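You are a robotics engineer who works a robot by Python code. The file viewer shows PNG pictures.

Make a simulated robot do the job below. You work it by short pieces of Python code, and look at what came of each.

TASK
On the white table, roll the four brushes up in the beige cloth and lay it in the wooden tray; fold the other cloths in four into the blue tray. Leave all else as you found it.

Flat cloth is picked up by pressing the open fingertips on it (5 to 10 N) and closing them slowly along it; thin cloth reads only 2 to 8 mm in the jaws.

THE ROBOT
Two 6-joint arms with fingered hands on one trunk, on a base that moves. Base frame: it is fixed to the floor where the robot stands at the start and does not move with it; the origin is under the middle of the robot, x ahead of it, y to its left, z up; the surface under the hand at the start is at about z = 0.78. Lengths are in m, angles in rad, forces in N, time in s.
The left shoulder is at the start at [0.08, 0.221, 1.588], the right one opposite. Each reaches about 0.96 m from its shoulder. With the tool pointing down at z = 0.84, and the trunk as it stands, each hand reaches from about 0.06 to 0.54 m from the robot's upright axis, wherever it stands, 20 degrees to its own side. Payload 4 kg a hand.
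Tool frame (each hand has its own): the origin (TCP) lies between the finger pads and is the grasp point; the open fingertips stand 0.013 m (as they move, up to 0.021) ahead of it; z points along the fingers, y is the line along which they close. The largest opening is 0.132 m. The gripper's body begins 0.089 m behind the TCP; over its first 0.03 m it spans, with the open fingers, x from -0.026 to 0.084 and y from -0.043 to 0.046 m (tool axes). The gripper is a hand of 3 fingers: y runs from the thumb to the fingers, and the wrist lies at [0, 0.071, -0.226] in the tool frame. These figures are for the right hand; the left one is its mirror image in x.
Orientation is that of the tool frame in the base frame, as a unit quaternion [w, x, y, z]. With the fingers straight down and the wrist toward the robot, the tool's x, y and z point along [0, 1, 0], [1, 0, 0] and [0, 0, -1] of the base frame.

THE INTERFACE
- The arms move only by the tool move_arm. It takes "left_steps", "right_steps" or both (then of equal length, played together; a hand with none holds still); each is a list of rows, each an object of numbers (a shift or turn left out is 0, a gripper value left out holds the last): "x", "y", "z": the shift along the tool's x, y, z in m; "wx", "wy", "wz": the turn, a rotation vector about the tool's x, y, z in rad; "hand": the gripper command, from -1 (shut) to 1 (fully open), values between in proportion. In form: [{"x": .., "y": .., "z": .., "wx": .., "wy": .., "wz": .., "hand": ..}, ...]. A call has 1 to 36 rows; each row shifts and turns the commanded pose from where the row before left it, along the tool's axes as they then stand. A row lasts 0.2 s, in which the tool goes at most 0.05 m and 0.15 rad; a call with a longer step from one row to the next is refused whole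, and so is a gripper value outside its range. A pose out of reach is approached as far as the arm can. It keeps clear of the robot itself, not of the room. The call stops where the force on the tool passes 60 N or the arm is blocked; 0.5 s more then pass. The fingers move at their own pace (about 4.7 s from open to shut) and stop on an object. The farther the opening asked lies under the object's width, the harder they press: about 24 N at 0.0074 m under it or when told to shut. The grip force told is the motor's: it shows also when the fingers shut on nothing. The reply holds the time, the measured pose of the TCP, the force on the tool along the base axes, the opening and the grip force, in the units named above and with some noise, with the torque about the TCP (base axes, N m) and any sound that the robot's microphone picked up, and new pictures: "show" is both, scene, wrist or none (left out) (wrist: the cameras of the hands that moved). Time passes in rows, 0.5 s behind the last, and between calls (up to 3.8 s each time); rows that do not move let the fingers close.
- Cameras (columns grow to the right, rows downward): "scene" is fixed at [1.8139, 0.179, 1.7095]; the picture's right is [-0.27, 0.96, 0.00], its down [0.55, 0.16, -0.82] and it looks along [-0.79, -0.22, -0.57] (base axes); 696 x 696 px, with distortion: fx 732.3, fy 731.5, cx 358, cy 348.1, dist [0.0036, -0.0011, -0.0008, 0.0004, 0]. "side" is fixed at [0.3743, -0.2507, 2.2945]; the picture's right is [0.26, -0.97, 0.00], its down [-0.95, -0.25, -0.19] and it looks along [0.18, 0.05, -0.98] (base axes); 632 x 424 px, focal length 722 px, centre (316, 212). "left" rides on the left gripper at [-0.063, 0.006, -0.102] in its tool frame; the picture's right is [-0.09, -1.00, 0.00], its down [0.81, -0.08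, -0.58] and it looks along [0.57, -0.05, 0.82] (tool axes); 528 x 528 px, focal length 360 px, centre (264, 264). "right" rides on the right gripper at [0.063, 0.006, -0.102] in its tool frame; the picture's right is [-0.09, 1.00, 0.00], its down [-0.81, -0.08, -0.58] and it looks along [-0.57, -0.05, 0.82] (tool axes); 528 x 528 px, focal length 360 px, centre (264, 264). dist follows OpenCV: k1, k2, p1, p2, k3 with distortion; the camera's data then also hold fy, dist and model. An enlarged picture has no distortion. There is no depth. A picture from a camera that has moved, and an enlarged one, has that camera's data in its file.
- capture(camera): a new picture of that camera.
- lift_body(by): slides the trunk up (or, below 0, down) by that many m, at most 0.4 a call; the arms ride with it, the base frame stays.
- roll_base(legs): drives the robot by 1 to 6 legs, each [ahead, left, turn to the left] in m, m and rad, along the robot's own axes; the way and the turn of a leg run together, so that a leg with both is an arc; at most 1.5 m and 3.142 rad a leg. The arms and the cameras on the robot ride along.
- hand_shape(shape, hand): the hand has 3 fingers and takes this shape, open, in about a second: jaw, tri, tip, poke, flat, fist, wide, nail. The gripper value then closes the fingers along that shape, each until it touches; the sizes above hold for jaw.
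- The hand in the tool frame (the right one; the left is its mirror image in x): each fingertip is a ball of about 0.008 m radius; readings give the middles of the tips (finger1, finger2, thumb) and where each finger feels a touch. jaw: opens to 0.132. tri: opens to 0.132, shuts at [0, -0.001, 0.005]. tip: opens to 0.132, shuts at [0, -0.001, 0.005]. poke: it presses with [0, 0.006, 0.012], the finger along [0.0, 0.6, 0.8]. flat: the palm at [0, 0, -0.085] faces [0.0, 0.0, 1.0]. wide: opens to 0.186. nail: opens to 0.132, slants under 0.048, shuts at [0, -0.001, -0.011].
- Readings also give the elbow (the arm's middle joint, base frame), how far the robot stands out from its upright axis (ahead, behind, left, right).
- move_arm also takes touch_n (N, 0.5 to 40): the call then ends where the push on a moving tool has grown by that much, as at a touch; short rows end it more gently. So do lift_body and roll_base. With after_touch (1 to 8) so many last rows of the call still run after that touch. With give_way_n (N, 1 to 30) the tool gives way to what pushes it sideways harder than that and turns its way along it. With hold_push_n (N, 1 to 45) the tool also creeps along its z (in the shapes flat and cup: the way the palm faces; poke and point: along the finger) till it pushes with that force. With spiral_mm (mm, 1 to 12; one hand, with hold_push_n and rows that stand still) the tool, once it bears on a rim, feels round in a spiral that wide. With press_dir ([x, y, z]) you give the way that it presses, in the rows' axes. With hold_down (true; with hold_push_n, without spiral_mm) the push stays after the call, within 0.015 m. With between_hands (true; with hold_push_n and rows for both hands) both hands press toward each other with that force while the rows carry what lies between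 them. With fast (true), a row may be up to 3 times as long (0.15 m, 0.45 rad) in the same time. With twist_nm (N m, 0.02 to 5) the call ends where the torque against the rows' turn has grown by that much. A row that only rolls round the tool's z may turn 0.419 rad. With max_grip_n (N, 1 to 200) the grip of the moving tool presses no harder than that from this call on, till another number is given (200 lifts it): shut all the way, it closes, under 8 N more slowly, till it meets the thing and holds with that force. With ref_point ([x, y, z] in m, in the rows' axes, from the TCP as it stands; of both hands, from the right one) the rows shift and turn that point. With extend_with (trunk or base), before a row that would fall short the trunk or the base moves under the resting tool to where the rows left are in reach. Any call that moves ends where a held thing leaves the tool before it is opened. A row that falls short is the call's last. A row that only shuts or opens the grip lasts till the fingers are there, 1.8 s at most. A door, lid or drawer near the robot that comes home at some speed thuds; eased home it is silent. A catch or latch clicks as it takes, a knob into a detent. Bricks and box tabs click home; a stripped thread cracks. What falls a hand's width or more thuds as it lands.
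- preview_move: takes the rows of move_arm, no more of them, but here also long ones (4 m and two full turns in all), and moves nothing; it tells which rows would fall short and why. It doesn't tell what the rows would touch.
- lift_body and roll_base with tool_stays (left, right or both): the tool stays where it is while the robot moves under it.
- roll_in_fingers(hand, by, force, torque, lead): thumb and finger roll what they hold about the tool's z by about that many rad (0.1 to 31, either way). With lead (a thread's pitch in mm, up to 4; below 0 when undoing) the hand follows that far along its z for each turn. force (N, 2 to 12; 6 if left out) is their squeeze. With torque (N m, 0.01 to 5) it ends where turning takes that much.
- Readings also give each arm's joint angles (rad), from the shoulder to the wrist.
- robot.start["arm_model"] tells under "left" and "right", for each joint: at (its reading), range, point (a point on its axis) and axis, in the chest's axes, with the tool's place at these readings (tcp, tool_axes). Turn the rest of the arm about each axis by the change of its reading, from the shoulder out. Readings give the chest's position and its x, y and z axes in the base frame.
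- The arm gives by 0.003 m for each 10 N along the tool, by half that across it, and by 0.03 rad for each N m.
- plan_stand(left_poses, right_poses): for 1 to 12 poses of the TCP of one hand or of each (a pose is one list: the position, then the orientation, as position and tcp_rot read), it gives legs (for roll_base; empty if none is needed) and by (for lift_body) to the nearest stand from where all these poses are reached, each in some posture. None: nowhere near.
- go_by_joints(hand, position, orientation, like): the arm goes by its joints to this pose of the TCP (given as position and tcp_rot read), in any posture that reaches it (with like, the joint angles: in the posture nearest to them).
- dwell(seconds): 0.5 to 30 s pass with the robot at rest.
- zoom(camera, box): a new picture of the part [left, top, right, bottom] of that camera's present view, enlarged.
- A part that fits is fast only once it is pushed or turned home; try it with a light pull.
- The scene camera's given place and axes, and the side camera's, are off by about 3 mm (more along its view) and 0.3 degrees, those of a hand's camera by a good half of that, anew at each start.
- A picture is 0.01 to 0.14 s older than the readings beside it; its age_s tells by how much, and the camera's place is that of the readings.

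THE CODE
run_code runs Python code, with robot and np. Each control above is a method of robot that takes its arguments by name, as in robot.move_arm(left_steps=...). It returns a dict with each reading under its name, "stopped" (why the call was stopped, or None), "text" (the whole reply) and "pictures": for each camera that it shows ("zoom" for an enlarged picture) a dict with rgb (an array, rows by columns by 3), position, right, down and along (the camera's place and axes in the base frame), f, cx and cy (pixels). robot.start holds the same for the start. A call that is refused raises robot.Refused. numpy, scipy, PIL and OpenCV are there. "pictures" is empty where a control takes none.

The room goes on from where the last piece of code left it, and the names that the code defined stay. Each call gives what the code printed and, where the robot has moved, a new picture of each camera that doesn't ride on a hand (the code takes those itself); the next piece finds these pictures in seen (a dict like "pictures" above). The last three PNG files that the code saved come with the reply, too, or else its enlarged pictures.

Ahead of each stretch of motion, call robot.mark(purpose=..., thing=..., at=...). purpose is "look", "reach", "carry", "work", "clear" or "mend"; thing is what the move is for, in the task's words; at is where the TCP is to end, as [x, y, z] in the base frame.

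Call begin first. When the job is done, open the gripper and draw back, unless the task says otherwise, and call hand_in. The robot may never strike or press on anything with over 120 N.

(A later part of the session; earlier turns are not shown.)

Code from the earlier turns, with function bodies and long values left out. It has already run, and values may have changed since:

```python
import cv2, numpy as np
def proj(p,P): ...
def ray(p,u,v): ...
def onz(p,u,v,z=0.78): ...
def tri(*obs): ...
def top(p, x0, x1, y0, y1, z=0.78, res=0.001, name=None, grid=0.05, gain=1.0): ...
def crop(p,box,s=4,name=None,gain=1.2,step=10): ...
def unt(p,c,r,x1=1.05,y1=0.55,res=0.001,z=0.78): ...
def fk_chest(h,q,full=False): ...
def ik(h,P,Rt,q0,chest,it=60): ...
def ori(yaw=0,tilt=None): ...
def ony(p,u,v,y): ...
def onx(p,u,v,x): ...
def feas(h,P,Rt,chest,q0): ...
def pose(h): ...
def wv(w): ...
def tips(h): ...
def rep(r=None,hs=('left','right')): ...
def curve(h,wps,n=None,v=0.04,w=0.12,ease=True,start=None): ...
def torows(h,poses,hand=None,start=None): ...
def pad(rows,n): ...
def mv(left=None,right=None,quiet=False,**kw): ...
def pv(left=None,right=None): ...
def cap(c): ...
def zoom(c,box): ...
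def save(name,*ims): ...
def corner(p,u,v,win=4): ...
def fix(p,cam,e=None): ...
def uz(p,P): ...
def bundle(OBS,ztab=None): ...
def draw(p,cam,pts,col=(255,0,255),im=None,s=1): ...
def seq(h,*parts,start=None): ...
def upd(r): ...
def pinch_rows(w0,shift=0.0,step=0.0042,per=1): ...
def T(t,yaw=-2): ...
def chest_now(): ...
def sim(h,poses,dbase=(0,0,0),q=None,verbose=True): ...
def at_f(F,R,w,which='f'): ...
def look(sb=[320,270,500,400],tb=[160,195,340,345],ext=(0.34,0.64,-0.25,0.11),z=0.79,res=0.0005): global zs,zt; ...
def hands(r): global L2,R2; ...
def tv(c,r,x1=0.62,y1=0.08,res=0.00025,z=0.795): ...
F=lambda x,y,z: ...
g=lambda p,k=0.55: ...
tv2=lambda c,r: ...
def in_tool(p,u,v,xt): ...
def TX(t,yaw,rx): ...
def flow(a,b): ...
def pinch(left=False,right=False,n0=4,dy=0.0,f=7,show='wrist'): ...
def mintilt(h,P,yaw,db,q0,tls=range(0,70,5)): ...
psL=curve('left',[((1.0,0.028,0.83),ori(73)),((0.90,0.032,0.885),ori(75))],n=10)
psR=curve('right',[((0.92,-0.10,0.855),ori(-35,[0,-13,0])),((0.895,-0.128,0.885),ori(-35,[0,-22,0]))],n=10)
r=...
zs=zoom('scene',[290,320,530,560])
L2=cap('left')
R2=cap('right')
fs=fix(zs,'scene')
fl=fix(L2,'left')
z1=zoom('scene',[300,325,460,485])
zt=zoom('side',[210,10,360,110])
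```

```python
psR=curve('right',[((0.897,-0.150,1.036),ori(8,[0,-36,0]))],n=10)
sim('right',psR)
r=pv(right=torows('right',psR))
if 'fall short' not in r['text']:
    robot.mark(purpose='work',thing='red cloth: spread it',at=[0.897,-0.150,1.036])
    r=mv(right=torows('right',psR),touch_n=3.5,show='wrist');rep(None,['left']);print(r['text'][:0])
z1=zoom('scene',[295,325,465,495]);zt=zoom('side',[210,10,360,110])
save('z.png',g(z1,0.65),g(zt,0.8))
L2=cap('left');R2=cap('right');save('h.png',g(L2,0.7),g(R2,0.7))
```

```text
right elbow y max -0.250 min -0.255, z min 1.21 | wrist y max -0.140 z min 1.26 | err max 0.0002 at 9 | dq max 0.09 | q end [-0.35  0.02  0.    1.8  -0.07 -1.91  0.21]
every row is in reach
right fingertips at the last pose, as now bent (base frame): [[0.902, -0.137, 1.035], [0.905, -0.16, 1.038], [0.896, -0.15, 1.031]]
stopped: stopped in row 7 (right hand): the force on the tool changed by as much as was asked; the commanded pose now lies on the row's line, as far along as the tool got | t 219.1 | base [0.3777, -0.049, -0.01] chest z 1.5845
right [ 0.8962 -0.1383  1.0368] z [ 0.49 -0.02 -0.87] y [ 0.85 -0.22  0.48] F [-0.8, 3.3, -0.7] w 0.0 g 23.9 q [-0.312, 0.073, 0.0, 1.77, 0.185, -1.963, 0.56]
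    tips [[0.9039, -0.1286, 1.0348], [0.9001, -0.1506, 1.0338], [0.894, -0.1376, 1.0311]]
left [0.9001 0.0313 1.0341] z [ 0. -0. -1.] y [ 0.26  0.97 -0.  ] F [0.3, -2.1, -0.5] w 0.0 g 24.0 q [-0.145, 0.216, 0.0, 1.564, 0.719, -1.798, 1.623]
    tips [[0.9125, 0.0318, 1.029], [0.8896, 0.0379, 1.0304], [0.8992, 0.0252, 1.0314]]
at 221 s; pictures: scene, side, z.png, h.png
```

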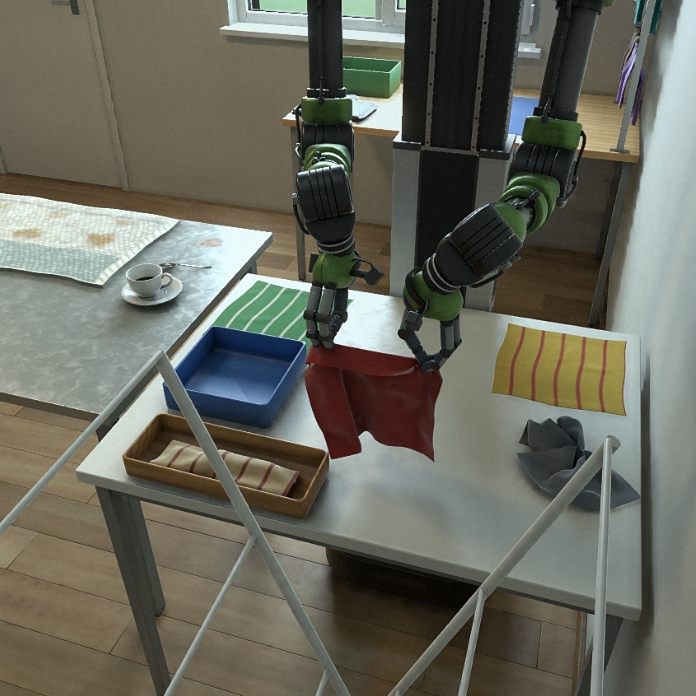

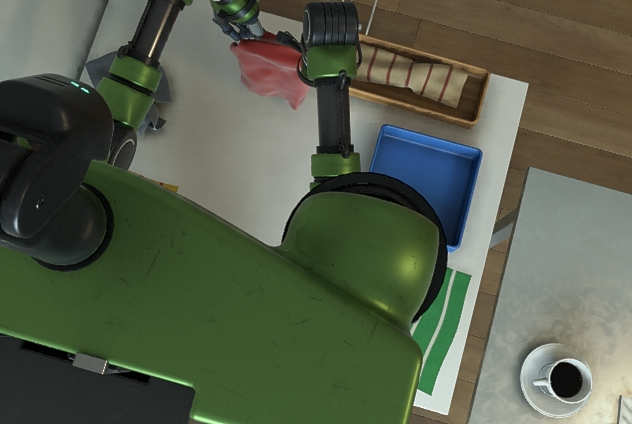

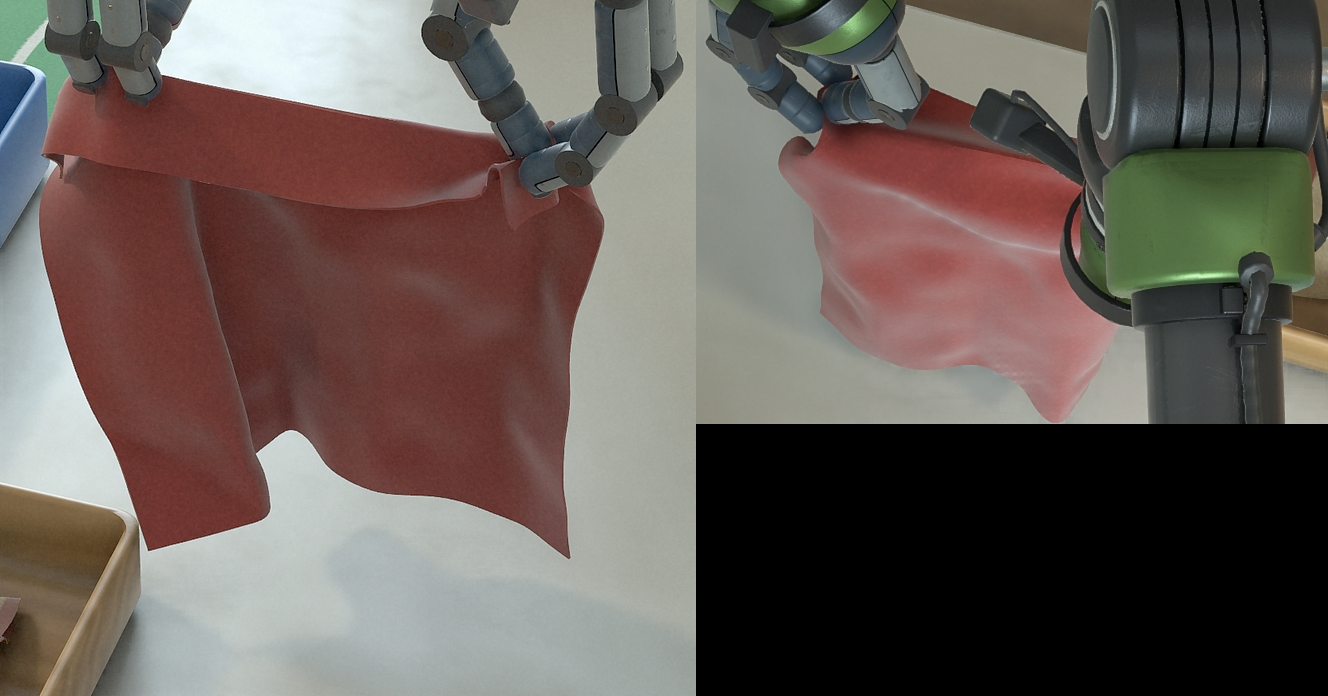

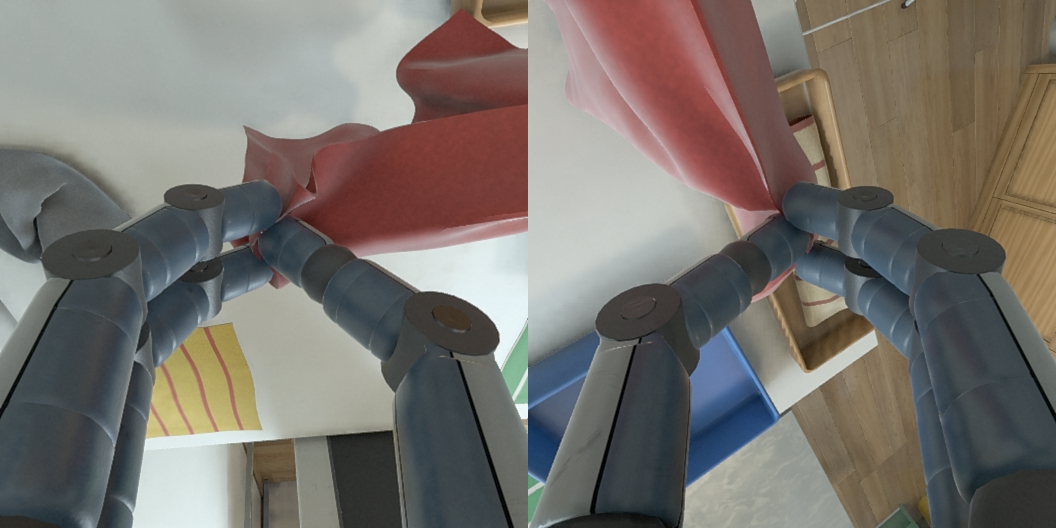

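```python
psL=curve('left',[((0.85,0.031,1.007),ori(77)),((0.75,0.031,0.948),ori(78)),((0.66,0.031,0.895),ori(78))],n=16)
psR=curve('right',[((0.847,-0.137,1.008),ori(-6,[0,-32,0])),((0.748,-0.137,0.948),ori(0,[0,-25,0])),((0.659,-0.137,0.895),ori(0,[0,-15,0]))],n=16)
sim('left',psL);sim('right',psR)
r=pv(left=torows('left',psL),right=torows('right',psR))
if 'fall short' not in r['text']:
    robot.mark(purpose='work',thing='red cloth: lay the lower half flat',at=[0.659,-0.137,0.895])
    r=mv(left=torows('left',psL),right=torows('right',psR),show='wrist')
    L2=r['pictures']['left'];R2=r['pictures']['right'];save('h.png',g(L2,0.7),g(R2,0.7))
    z1=zoom('scene',[310,320,490,500]);zt=zoom('side',[200,50,380,200])
    save('z.png',g(z1,0.65),g(zt,0.8))
```

```text
left elbow y max 0.203 min 0.154, z min 1.21 | wrist y max 0.100 z min 1.12 | err max 0.0002 at 1 | dq max 0.05 | q end [-0.31 -0.38  0.    1.76  0.71 -1.36  1.53]
right elbow y max -0.253 min -0.315, z min 1.21 | wrist y max -0.137 z min 1.13 | err max 0.0001 at 15 | dq max 0.05 | q end [-0.57 -0.32  0.    1.75  0.23 -1.8   0.57]
every row is in reach
left fingertips at the last pose, as now bent (base frame): [[0.672, 0.032, 0.89], [0.649, 0.037, 0.891], [0.658, 0.025, 0.892]]
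right fingertips at the last pose, as now bent (base frame): [[0.663, -0.125, 0.891], [0.665, -0.149, 0.893], [0.655, -0.137, 0.89]]
stopped: None | t 224.3 | base [0.3776, -0.049, -0.01] chest z 1.5845
left [0.6592 0.0312 0.8957] z [-0. -0. -1.] y [ 0.21  0.98 -0.  ] F [0.5, -1.9, 0.3] w 0.0 g 23.4 q [-0.311, -0.38, 0.0, 1.765, 0.714, -1.36, 1.532]
    tips [[0.6715, 0.0323, 0.8906], [0.6483, 0.0373, 0.892], [0.6586, 0.0251, 0.893]]
right [ 0.6582 -0.1373  0.8955] z [ 0.26 -0.   -0.97] y [ 0.97 -0.01  0.26] F [-0.1, 2.4, -0.1] w 0.0 g 24.7 q [-0.574, -0.325, 0.0, 1.756, 0.236, -1.799, 0.581]
    tips [[0.6629, -0.1265, 0.8913], [0.6641, -0.1495, 0.8918], [0.6546, -0.1376, 0.8905]]
at 224 s; pictures: scene, side, h.png, z.png
```

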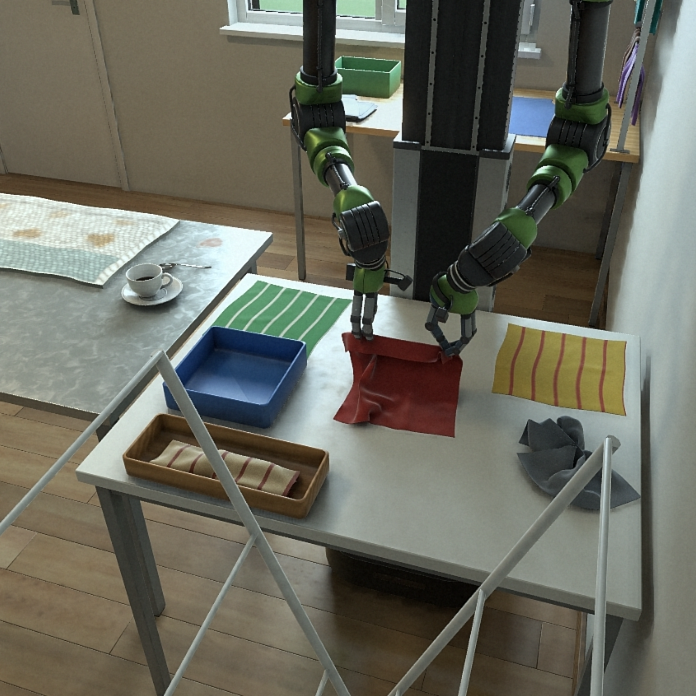

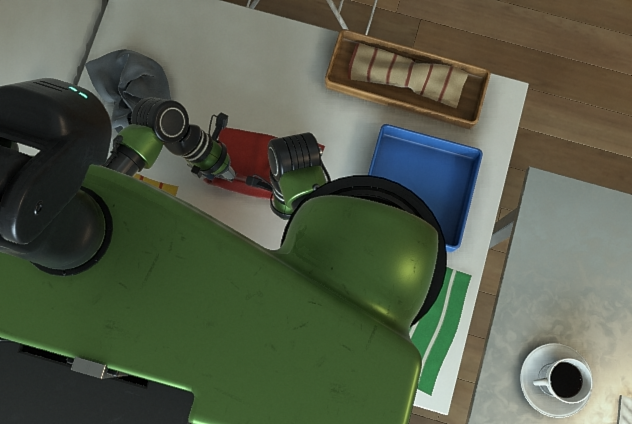

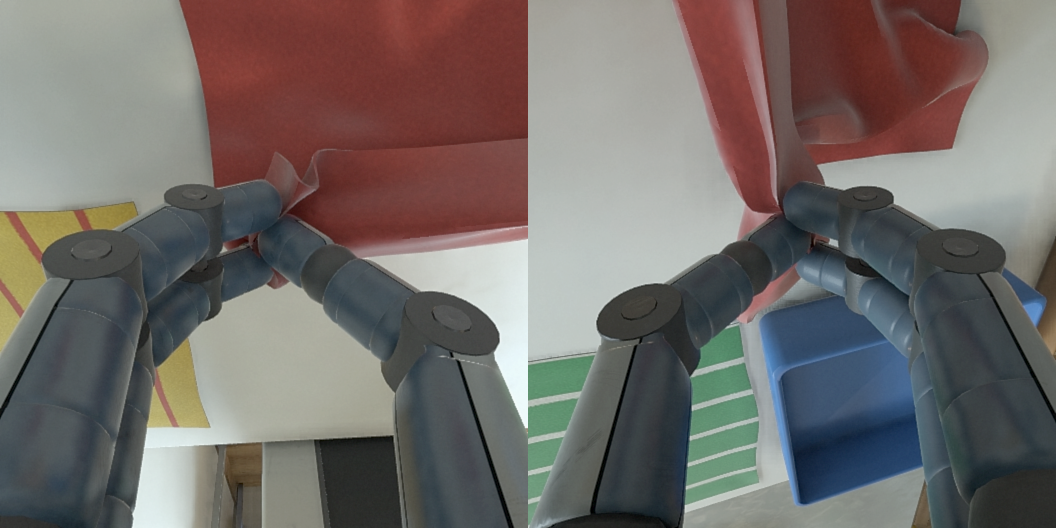

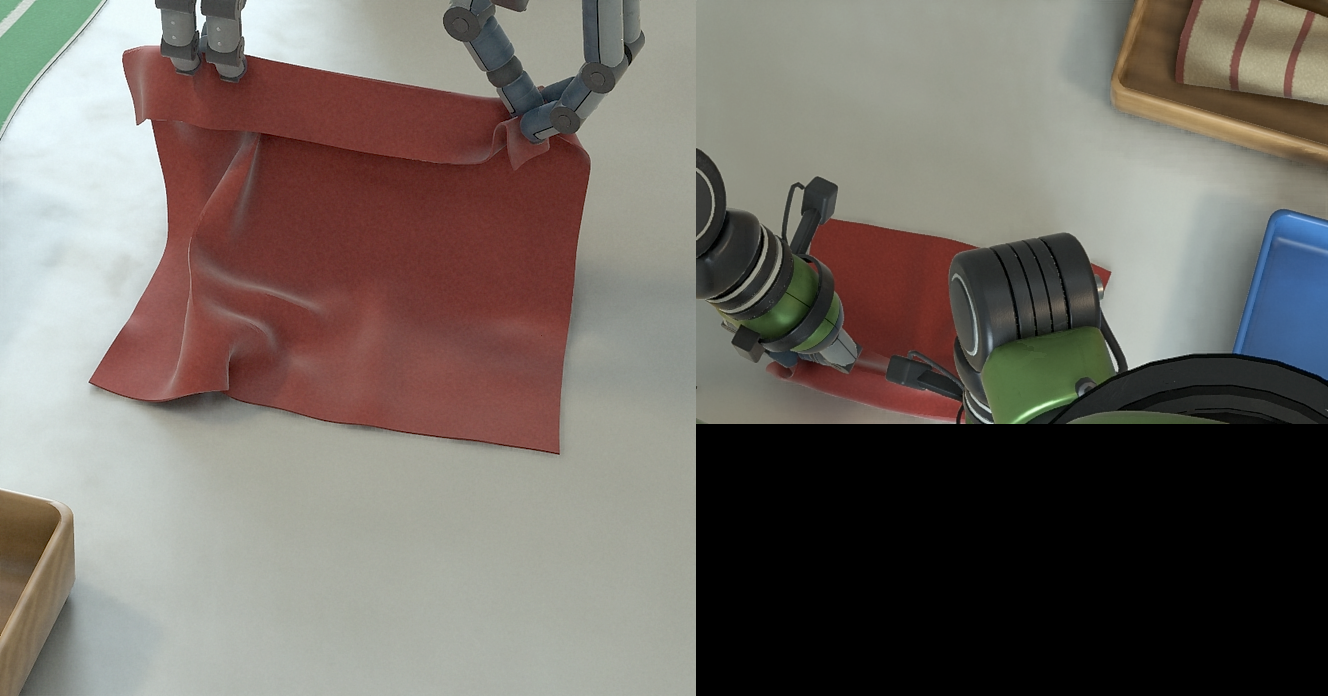

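```python
fs=fix(z1,'scene');fl=fix(L2,'left');fr=fix(R2,'right')
a=tri((fs,90,382),(fr,424,148));b=onz(fs,559,454,0.7815)
print(a,b,np.linalg.norm(a[0]-b))
print('ridge end',tri((fs,228,390),(fr,459,45)))
print('left edge',onz(fs,570,320,0.7815),'right edge',onz(fs,150,280,0.7815),onz(fr,300,163,0.7815))
save('a.png',top(fs,0.6,0.86,-0.22,0.12,z=0.7815,res=0.0005,gain=1.5),top(fr,0.6,0.86,-0.22,0.12,z=0.7815,res=0.0005,gain=1.5))
```

```text
(array([ 0.7986, -0.1625,  0.7822]), [0.0010951358589049427, 0.0010951358589049928]) [0.7855 0.0725 0.7815] 0.2353585197519445
ridge end (array([ 0.7996, -0.096 ,  0.7955]), [0.006063602802644374, 0.006063602802644389])
left edge [0.6834 0.0603 0.7815] right edge [ 0.7123 -0.1561  0.7815] [ 0.7088 -0.1576  0.7815]
at 224 s; pictures: a.png
```

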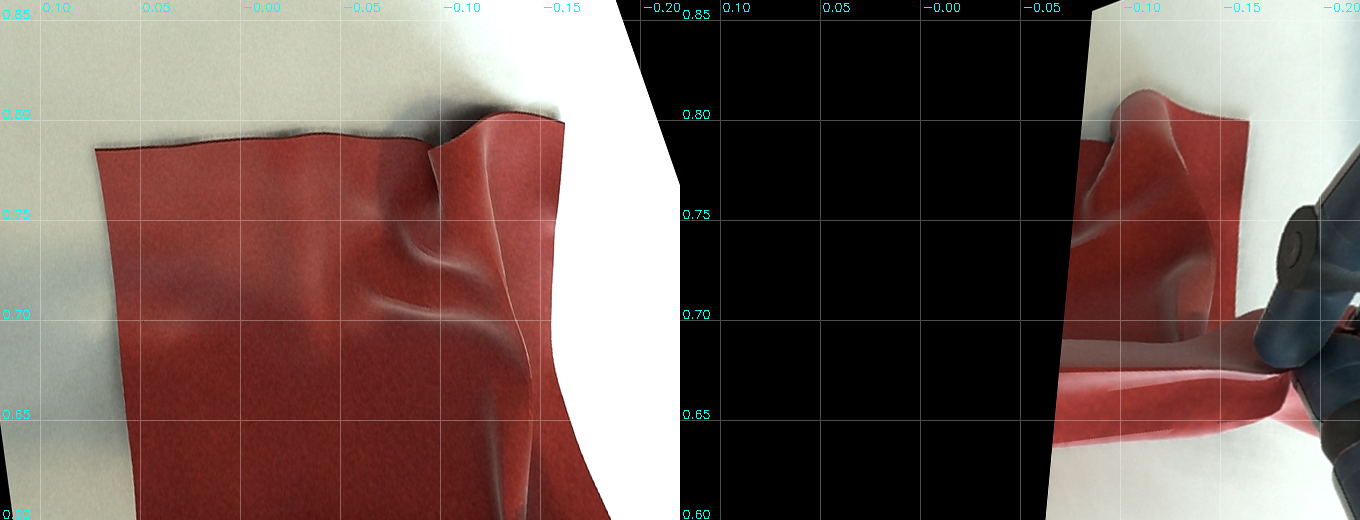

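```python
def epi(pa,u,v,pb,poly):
    # point seen at (u,v) in pa that lies on polyline in pb
    o,d=ray(pa,u,v);best=None;poly=np.array(poly,float)
    dense=np.vstack([np.linspace(poly[i],poly[i+1],60) for i in range(len(poly)-1)])
    for s in np.arange(0.02,2.0,0.0005):
        P=o+d*s
        if P[2]<0.775:break
        if (P-pb['position'])@pb['along']<0.02: continue
        e=np.linalg.norm(dense-proj(pb,P),axis=1).min()
        if best is None or e<best[0]:best=(e,P)
    return best
edge=[(138,123),(160,120),(260,132),(330,147),(400,158),(450,163),(490,158),(500,130)]
for uv in [(520,140),(450,146),(380,149)]: print(epi(fl,*uv,fs,edge))
print('c2',tri((fs,515,168),(fl,277,152)))
for uv in [(263,20),(264,90),(268,140)]: print(epi(fr,*uv,fs,edge))
```

```text
(np.float64(0.2219321531480383), array([ 0.6667, -0.069 ,  0.8526]))
(np.float64(0.22493455978162155), array([ 0.6684, -0.0413,  0.8544]))
(np.float64(0.33950751979460386), array([ 0.672 , -0.0131,  0.8588]))
c2 (array([0.6788, 0.0253, 0.8681]), [0.0005292210547238393, 0.0005292210547238074])
(np.float64(0.5493414447749342), array([ 0.6723, -0.0776,  0.8575]))
(np.float64(0.44081757589098597), array([ 0.6706, -0.0987,  0.857 ]))
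(np.float64(0.848505798471763), array([ 0.6704, -0.1168,  0.857 ]))
at 224 s; pictures: none, as the robot has not moved
```

```python
yL,yR=0.026,-0.137
psL=curve('left',[((0.674,0.029,0.879),ori(80,[0,-8,0])),((0.720,0.027,0.856),ori(82,[0,-22,0])),((0.757,yL,0.830),ori(84,[0,-35,0]))],n=10)
psR=curve('right',[((0.680,-0.137,0.879),ori(0,[0,-19,0])),((0.728,-0.137,0.856),ori(2,[0,-27,0])),((0.766,yR,0.830),ori(3,[0,-35,0]))],n=10)
sim('left',psL);sim('right',psR)
r=pv(left=torows('left',psL),right=torows('right',psR))
if 'fall short' not in r['text']:
    robot.mark(purpose='work',thing='red cloth: first fold',at=[0.766,-0.137,0.80])
    r=mv(left=torows('left',psL),right=torows('right',psR),show='wrist')
    L2=r['pictures']['left'];R2=r['pictures']['right'];save('h.png',g(L2,0.7),g(R2,0.7))
    z1=zoom('scene',[320,330,480,490]);zt=zoom('side',[200,80,350,200])
    save('z.png',g(z1,0.65),g(zt,0.8))
```

```text
left elbow y max 0.211 min 0.204, z min 1.22 | wrist y max 0.100 z min 1.02 | err max 0.0000 at 8 | dq max 0.10 | q end [-0.39 -0.34  0.    1.4   0.99 -0.55  0.91]
right elbow y max -0.286 min -0.313, z min 1.21 | wrist y max -0.133 z min 1.06 | err max 0.0002 at 9 | dq max 0.07 | q end [-0.53 -0.18  0.    1.4   0.02 -1.31  0.47]
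every row is in reach
left fingertips at the last pose, as now bent (base frame): [[0.771, 0.029, 0.833], [0.751, 0.031, 0.82], [0.759, 0.02, 0.827]]
right fingertips at the last pose, as now bent (base frame): [[0.771, -0.124, 0.827], [0.774, -0.148, 0.829], [0.765, -0.136, 0.823]]
stopped: None | t 226.9 | base [0.3777, -0.049, -0.01] chest z 1.5845
left [0.758  0.026  0.8301] z [ 0.58  0.   -0.82] y [0.08 0.99 0.06] F [-0.4, 0.7, 0.1] w 0.0 g 24.0 q [-0.405, -0.347, 0.0, 1.408, 0.986, -0.536, 0.913]
    tips [[0.771, 0.0285, 0.8339], [0.7506, 0.0311, 0.8195], [0.7596, 0.0199, 0.8279]]
right [ 0.7664 -0.1362  0.8299] z [ 0.57 -0.   -0.82] y [0.82 0.06 0.57] F [-1.4, 1.5, -0.6] w 0.0 g 24.1 q [-0.538, -0.188, 0.0, 1.407, 0.012, -1.316, 0.482]
    tips [[0.7717, -0.1252, 0.8271], [0.7738, -0.1481, 0.8289], [0.7647, -0.1368, 0.824]]
at 227 s; pictures: scene, side, h.png, z.png
```

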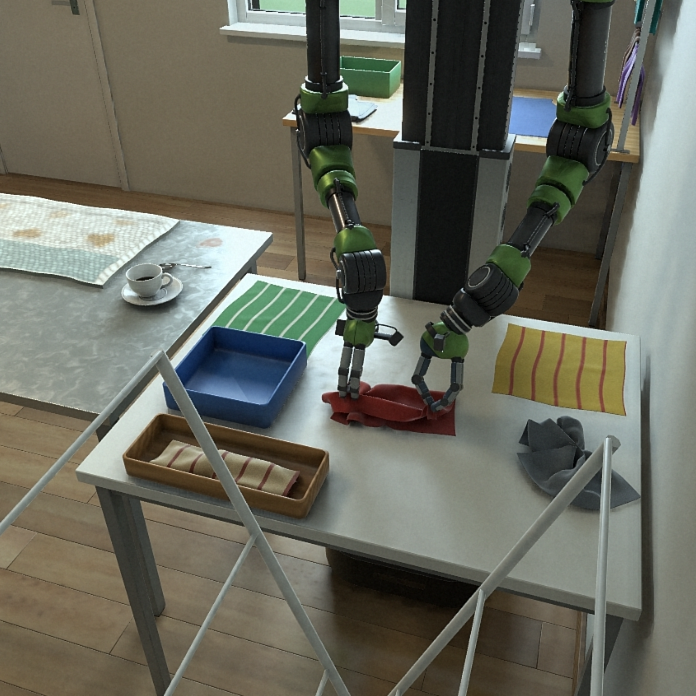

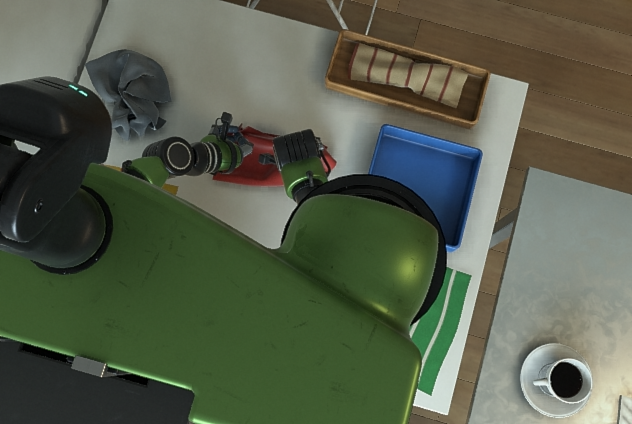

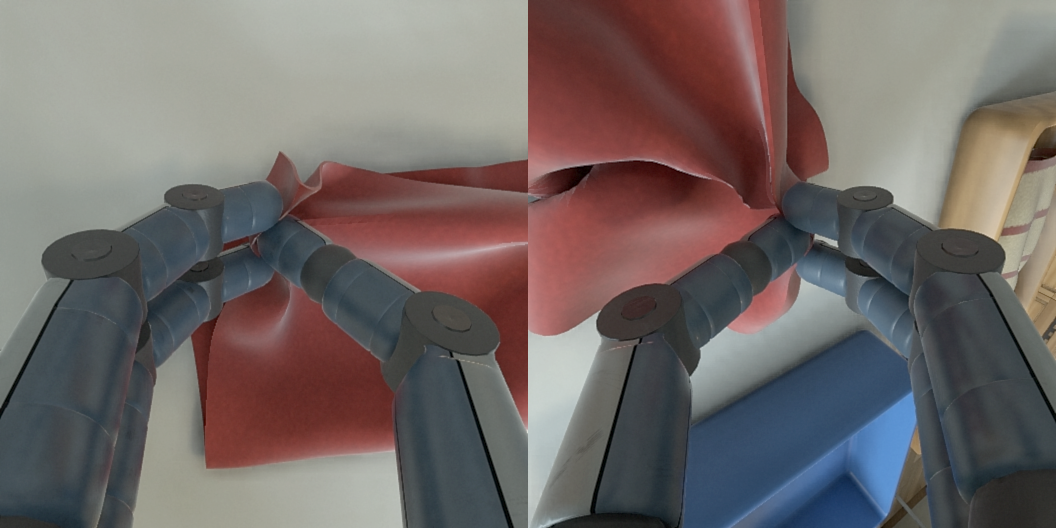

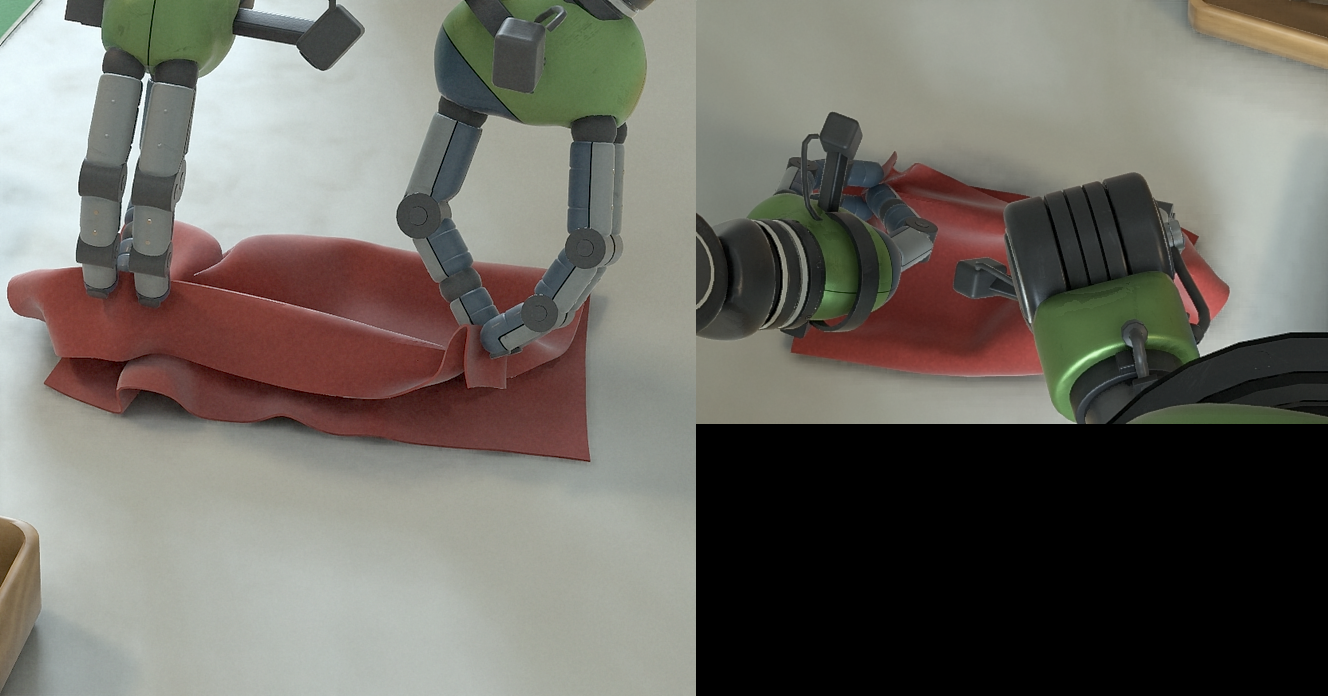

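```python
fs=fix(z1,'scene');fl=fix(L2,'left');fr=fix(R2,'right');ft=fix(zt,'side')
print('fold left end',tri((fl,207,467),(ft,95,352)))
print('fold mid',onz(ft,270,376,0.79),onz(fl,330,457,0.79))
print('bottom corners',onz(fs,590,461,0.7815),onz(fs,44,385,0.7815))
print('c2',tri((fs,467,387),(fl,280,152),(ft,199,152)))
edge=[(58,357),(120,361),(160,353),(230,372),(300,392),(380,398),(440,380),(455,335)]
for uv in [(520,196),(450,186),(380,172)]: print(epi(fl,*uv,fs,edge))
print('c3',epi(fs,58,357,fr,[(262,240),(270,290),(250,325),(225,333),(200,325)]))
print('right bulge',epi(fs,8,292,ft,[(500,260),(520,275),(532,295),(525,315),(500,330)]))
save('a.png',top(ft,0.62,0.86,-0.22,0.12,z=0.795,res=0.0005,gain=1.5),top(fl,0.62,0.86,-0.22,0.12,z=0.79,res=0.0005,gain=1.3))
```

```text
fold left end (array([0.6631, 0.0532, 0.791 ]), [0.00035244793089031924, 0.00035244793089029457])
fold mid [ 0.6762 -0.0536  0.79  ] [0.6666 0.0001 0.79  ]
bottom corners [0.7809 0.0737 0.7815] [ 0.7991 -0.1678  0.7815]
c2 (array([0.7916, 0.0209, 0.8195]), [0.001186245004437022, 0.0013721231700545217, 0.0011912826713490429])
(np.float64(0.44385858913263787), array([ 0.7789, -0.0824,  0.7912]))
(np.float64(0.4828290088772844), array([ 0.7834, -0.0521,  0.7922]))
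(np.float64(0.2960650013543865), array([ 0.7877, -0.0197,  0.8004]))
c3 (np.float64(0.6525350120245638), array([ 0.7891, -0.1643,  0.7904]))
right bulge (np.float64(2.3596262379897697), array([ 0.7636, -0.1959,  0.8005]))
at 227 s; pictures: a.png
```

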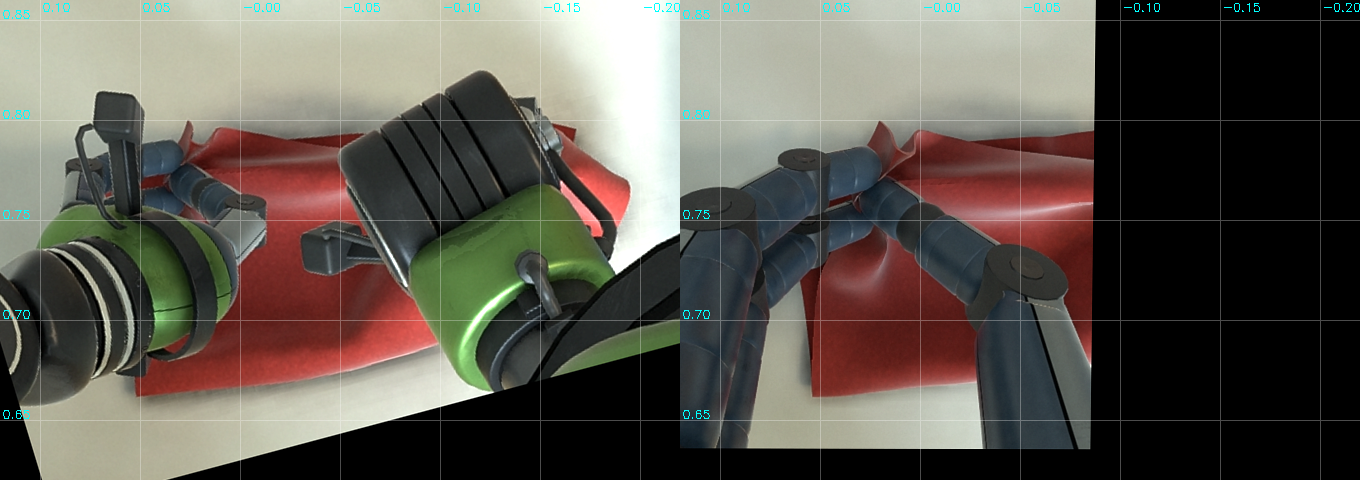

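```python
rL=seq('left',([((0.756,0.028,0.815),ori(84,[0,-26,0])),((0.750,0.029,0.8015),ori(84,[0,-12,0]))],5,None),([((0.751,0.045,0.802),ori(84,[0,-10,0]))],3,wv(0.034),dict(ease=False)),(None,2,None))
rR=seq('right',([((0.765,-0.137,0.814),ori(3,[0,-26,0])),((0.759,-0.137,0.8025),ori(3,[0,-12,0]))],5,None),([((0.764,-0.137,0.803),ori(3,[0,-10,0]))],3,wv(0.03),dict(ease=False)),(None,2,None))
r=pv(left=rL,right=rR)
if 'fall short' not in r['text']:
    robot.mark(purpose='work',thing='red cloth: first fold',at=[0.759,-0.137,0.8025])
    r=mv(left=rL,right=rR,show='wrist')
    L2=r['pictures']['left'];R2=r['pictures']['right'];save('h.png',g(L2,0.7),g(R2,0.7))
    z1=zoom('scene',[320,330,480,490]);zt=zoom('side',[200,80,350,200])
    save('z.png',g(z1,0.65),g(zt,0.8))
```

```text
every row is in reach
left fingertips at the last pose, as now bent (base frame): [[0.764, 0.048, 0.8], [0.74, 0.05, 0.795], [0.751, 0.039, 0.799]]
right fingertips at the last pose, as now bent (base frame): [[0.767, -0.125, 0.798], [0.771, -0.149, 0.799], [0.76, -0.137, 0.798]]
stopped: None | t 228.9 | base [0.3777, -0.049, -0.01] chest z 1.5845
left [0.7506 0.0451 0.8021] z [ 0.18 -0.   -0.98] y [0.1  0.99 0.02] F [-0.4, -0.1, 0.3] w 0.034 g 0.1 q [-0.204, -0.178, 0.0, 1.3, 0.792, -1.031, 1.222]
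    tips [[0.7657, 0.0689, 0.7998], [0.742, 0.071, 0.7954], [0.7482, 0.0197, 0.7978]]
right [ 0.7642 -0.1371  0.8028] z [ 0.18  0.01 -0.98] y [0.98 0.05 0.18] F [-1.0, 0.4, 0.1] w 0.03 g 0.1 q [-0.391, 0.075, 0.0, 1.072, 0.161, -1.641, 0.302]
    tips [[0.7869, -0.1234, 0.8022], [0.7878, -0.1473, 0.802], [0.741, -0.1387, 0.7938]]
at 229 s; pictures: scene, side, h.png, z.png
```

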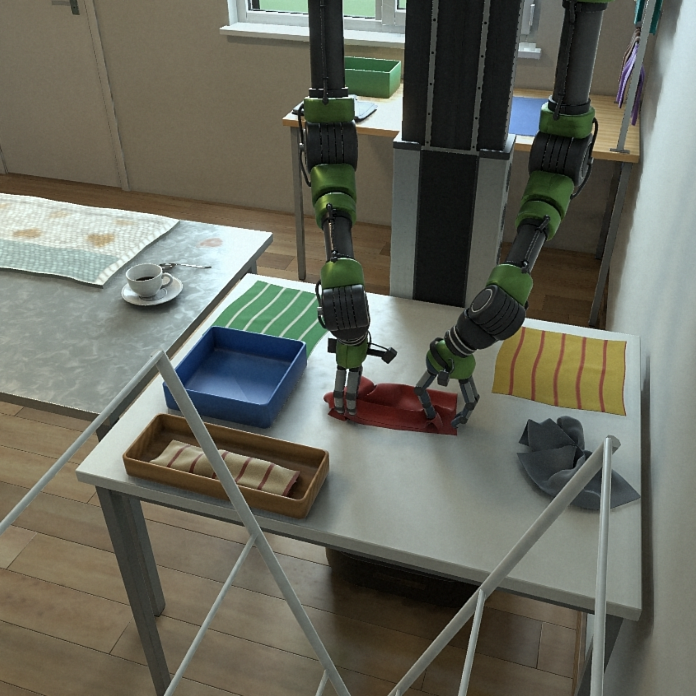

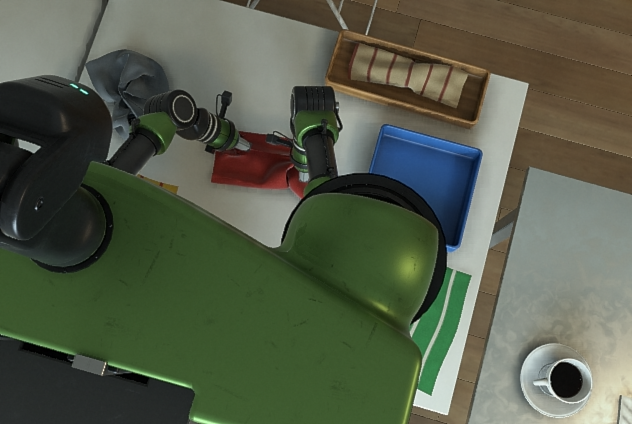

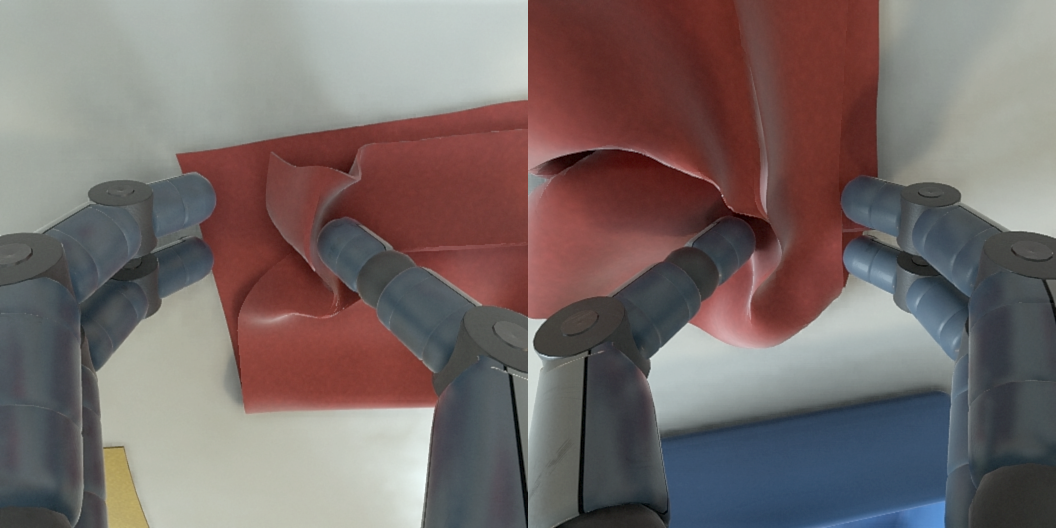

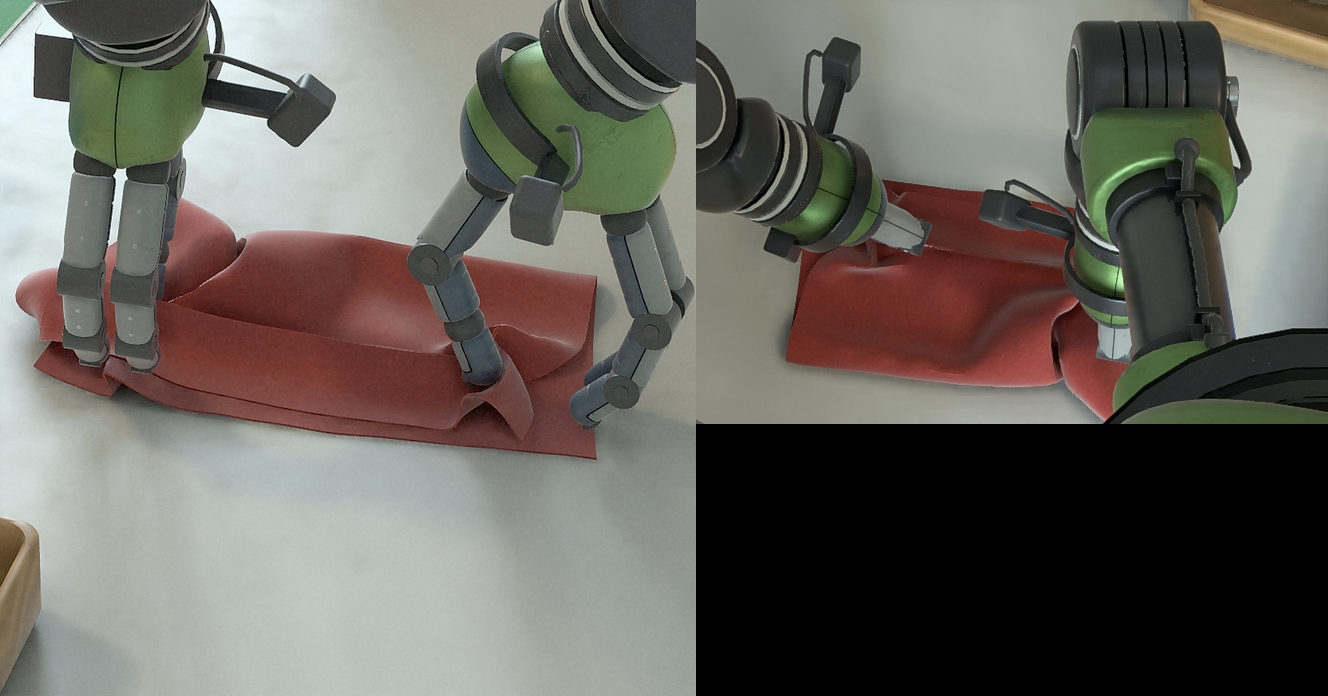

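```python
psL=curve('left',[((0.75,0.048,0.825),ori(84,[0,-6,0])),((0.735,0.06,0.875),ori(86))],n=11)
psR=curve('right',[((0.763,-0.138,0.83),ori(-5,[0,-8,0])),((0.735,-0.15,0.88),ori(-80))])
psL=curve('left',[((0.75,0.048,0.825),ori(84,[0,-6,0])),((0.735,0.06,0.875),ori(86))],n=len(psR))
sim('left',psL);sim('right',psR)
robot.mark(purpose='clear',thing='red cloth',at=[0.735,-0.15,0.88])
r=mv(left=torows('left',psL),right=torows('right',psR),show='wrist')
L2=r['pictures']['left'];R2=r['pictures']['right'];save('h.png',g(L2,0.7),g(R2,0.7))
z1=zoom('scene',[315,330,475,490]);zt=zoom('side',[200,100,350,200])
save('z.png',g(z1,0.65),g(zt,0.8))
```

```text
left elbow y max 0.177 min 0.176, z min 1.21 | wrist y max 0.130 z min 1.03 | err max 0.0002 at 4 | dq max 0.03 | q end [-0.13 -0.21  0.    1.57  0.72 -1.36  1.49]
right elbow y max -0.247 min -0.276, z min 1.21 | wrist y max -0.138 z min 1.05 | err max 0.0002 at 15 | dq max 0.09 | q end [-0.18 -0.19  0.    1.56  0.71 -1.42  1.44]
stopped: None | t 232.7 | base [0.3777, -0.049, -0.01] chest z 1.5845
left [0.7348 0.0593 0.8749] z [-0. -0. -1.] y [ 0.07  1.   -0.  ] F [0.6, 0.3, -0.4] w 0.034 g 0.0 q [-0.138, -0.22, 0.0, 1.578, 0.716, -1.358, 1.491]
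    tips [[0.7484, 0.0836, 0.87], [0.7242, 0.0848, 0.8697], [0.7327, 0.0338, 0.8712]]
right [ 0.7349 -0.1501  0.8798] z [-0. -0. -1.] y [ 0.17 -0.98  0.  ] F [-0.3, 0.0, 0.3] w 0.03 g 0.0 q [-0.185, -0.19, 0.0, 1.567, 0.705, -1.422, 1.449]
    tips [[0.7512, -0.1705, 0.8751], [0.7276, -0.1742, 0.875], [0.7302, -0.1261, 0.8751]]
at 233 s; pictures: scene, side, h.png, z.png
```

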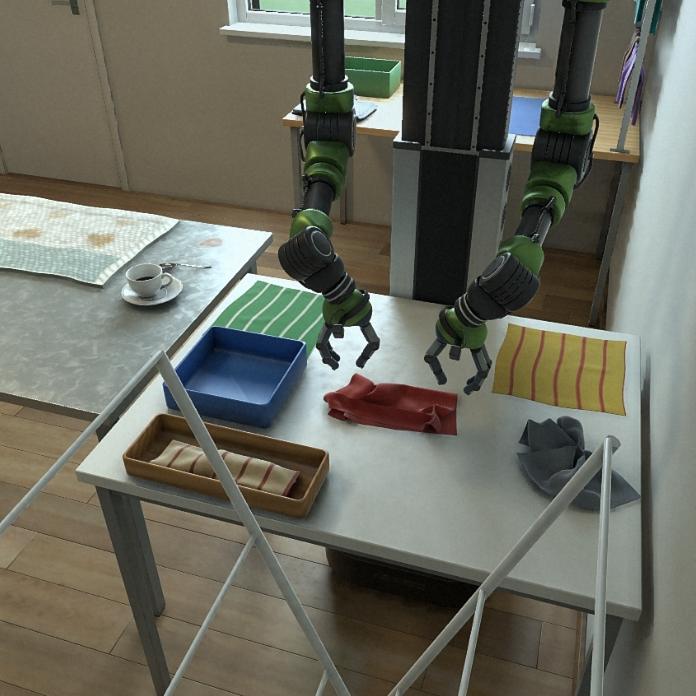

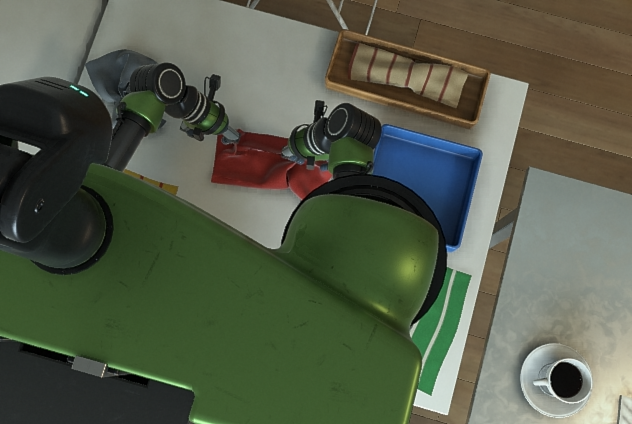

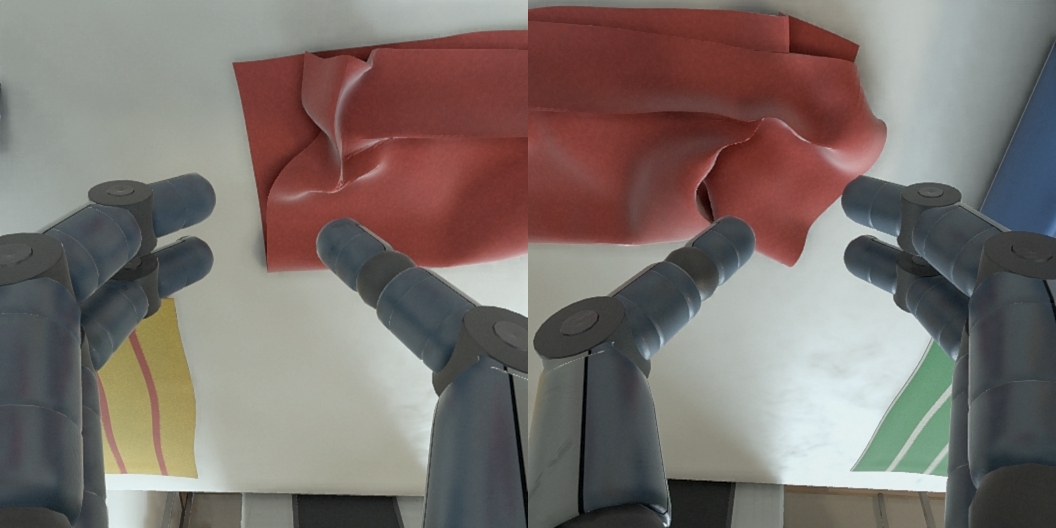

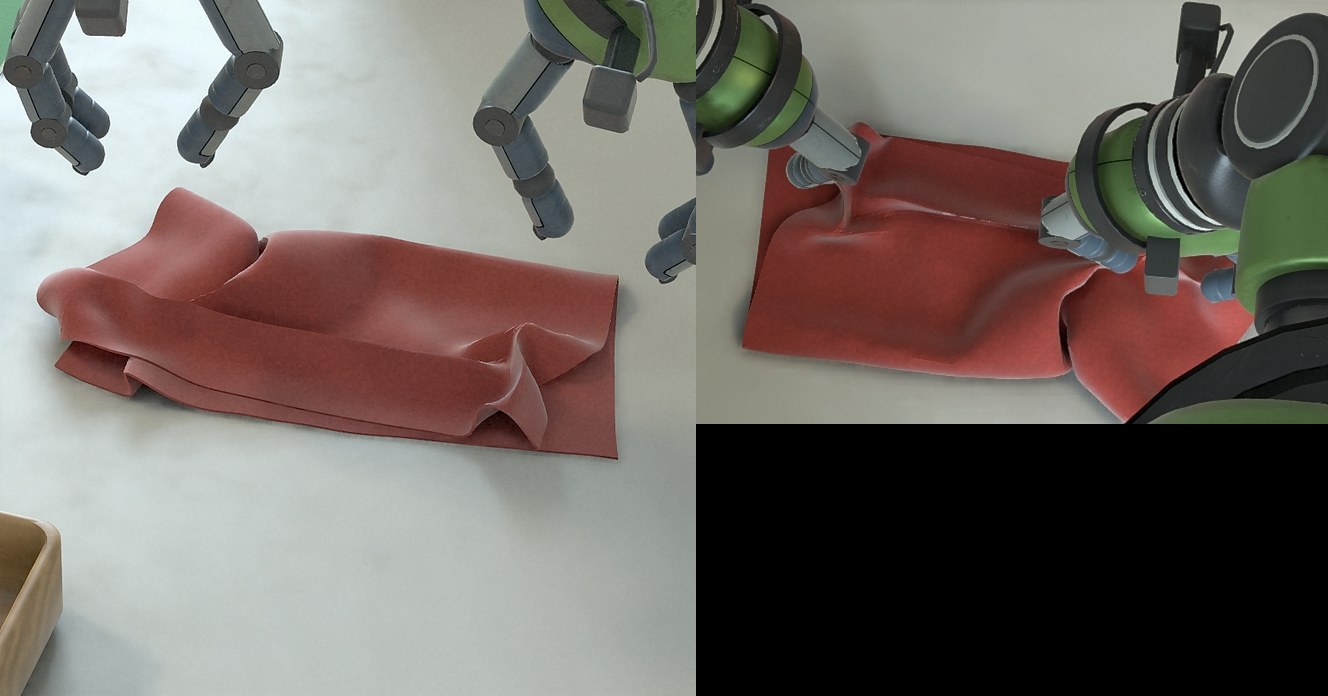

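```python
fs=fix(z1,'scene');fl=fix(L2,'left');fr=fix(R2,'right');ft=fix(zt,'side')
a=top(fl,0.62,0.84,-0.06,0.12,z=0.788,res=0.0004,gain=1.4,grid=0.02);b=top(fr,0.62,0.84,-0.24,-0.02,z=0.788,res=0.0004,gain=1.4,grid=0.02)
save('a.png',a,b)
print('fold right end',tri((fs,177,187),(fr,264,266)))
print('bulge',tri((fs,38,298),(fr,358,125)))
print('c3',tri((fs,61,342),(fr,328,62)))
print('bottom right',tri((fs,55,365),(fr,331,44)))
print('c2',tri((fs,538,448),(fl,305,53)))
print('bottom left',tri((fs,618,459),(fl,233,62)))
print('fold left',tri((fs,618,277),(fl,268,271)))
print('tuft peak',tri((fs,520,324),(fl,342,186)))
```

```text
fold right end (array([ 0.6665, -0.1544,  0.798 ]), [0.0005023069152367465, 0.0005023069152370179])
bulge (array([ 0.7538, -0.1957,  0.7894]), [0.00029825720093430404, 0.00029825720093417047])
c3 (array([ 0.7811, -0.1753,  0.7899]), [0.00021675473921976926, 0.00021675473921972243])
bottom right (array([ 0.7879, -0.1765,  0.7818]), [8.261835218444086e-05, 8.261835218454985e-05])
c2 (array([0.7799, 0.042 , 0.78  ]), [0.0006468571555749067, 0.0006468571555749366])
bottom left (array([0.7753, 0.0762, 0.7784]), [0.000409199805120425, 0.0004091998051204285])
fold left (array([0.6536, 0.0555, 0.7806]), [0.0008469863011568242, 0.0008469863011568551])
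tuft peak (array([0.7225, 0.0206, 0.7994]), [0.0003086535115416572, 0.00030865351154171463])
at 233 s; pictures: a.png
```

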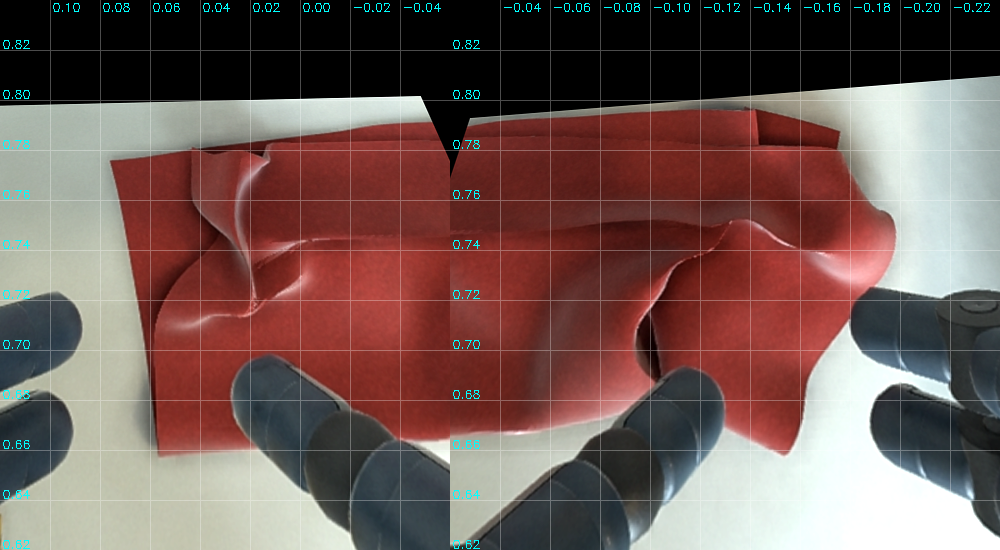

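```python
RL=ori(88,[-14,0,0]);RR=ori(-88,[14,0,0])
print(RL[:,2],RL[:,1],RR[:,2],RR[:,1])
PL=at_f((0.764,0.0355,0.7935),RL,0.034);PR=at_f((0.689,-0.137,0.7935),RR,0.03)
psL=curve('left',[(PL+[0,0.004,0.025],RL),(PL,RL)],n=8);psR=curve('right',[(PR+[0,-0.004,0.03],RR),(PR,RR)],n=8)
sim('left',psL);sim('right',psR)
r=pv(left=torows('left',psL),right=torows('right',psR))
```

```text
[ 0.     -0.2419 -0.9703] [ 0.0349  0.9697 -0.2418] [ 0.      0.2419 -0.9703] [ 0.0349 -0.9697 -0.2418]
left elbow y max 0.176 min 0.167, z min 1.21 | wrist y max 0.138 z min 1.01 | err max 0.0000 at 4 | dq max 0.09 | q end [-0.11 -0.02  0.    1.07  1.04 -1.21  1.17]
right elbow y max -0.276 min -0.280, z min 1.21 | wrist y max -0.221 z min 1.01 | err max 0.0002 at 0 | dq max 0.07 | q end [-0.14 -0.2   0.    1.25  1.05 -1.19  1.17]
every row is in reach
left fingertips at the last pose, as now bent (base frame): [[0.776, 0.035, 0.793], [0.752, 0.036, 0.793], [0.762, -0.014, 0.807]]
right fingertips at the last pose, as now bent (base frame): [[0.701, -0.136, 0.794], [0.677, -0.137, 0.793], [0.687, -0.091, 0.806]]
at 233 s; pictures: scene, side
```

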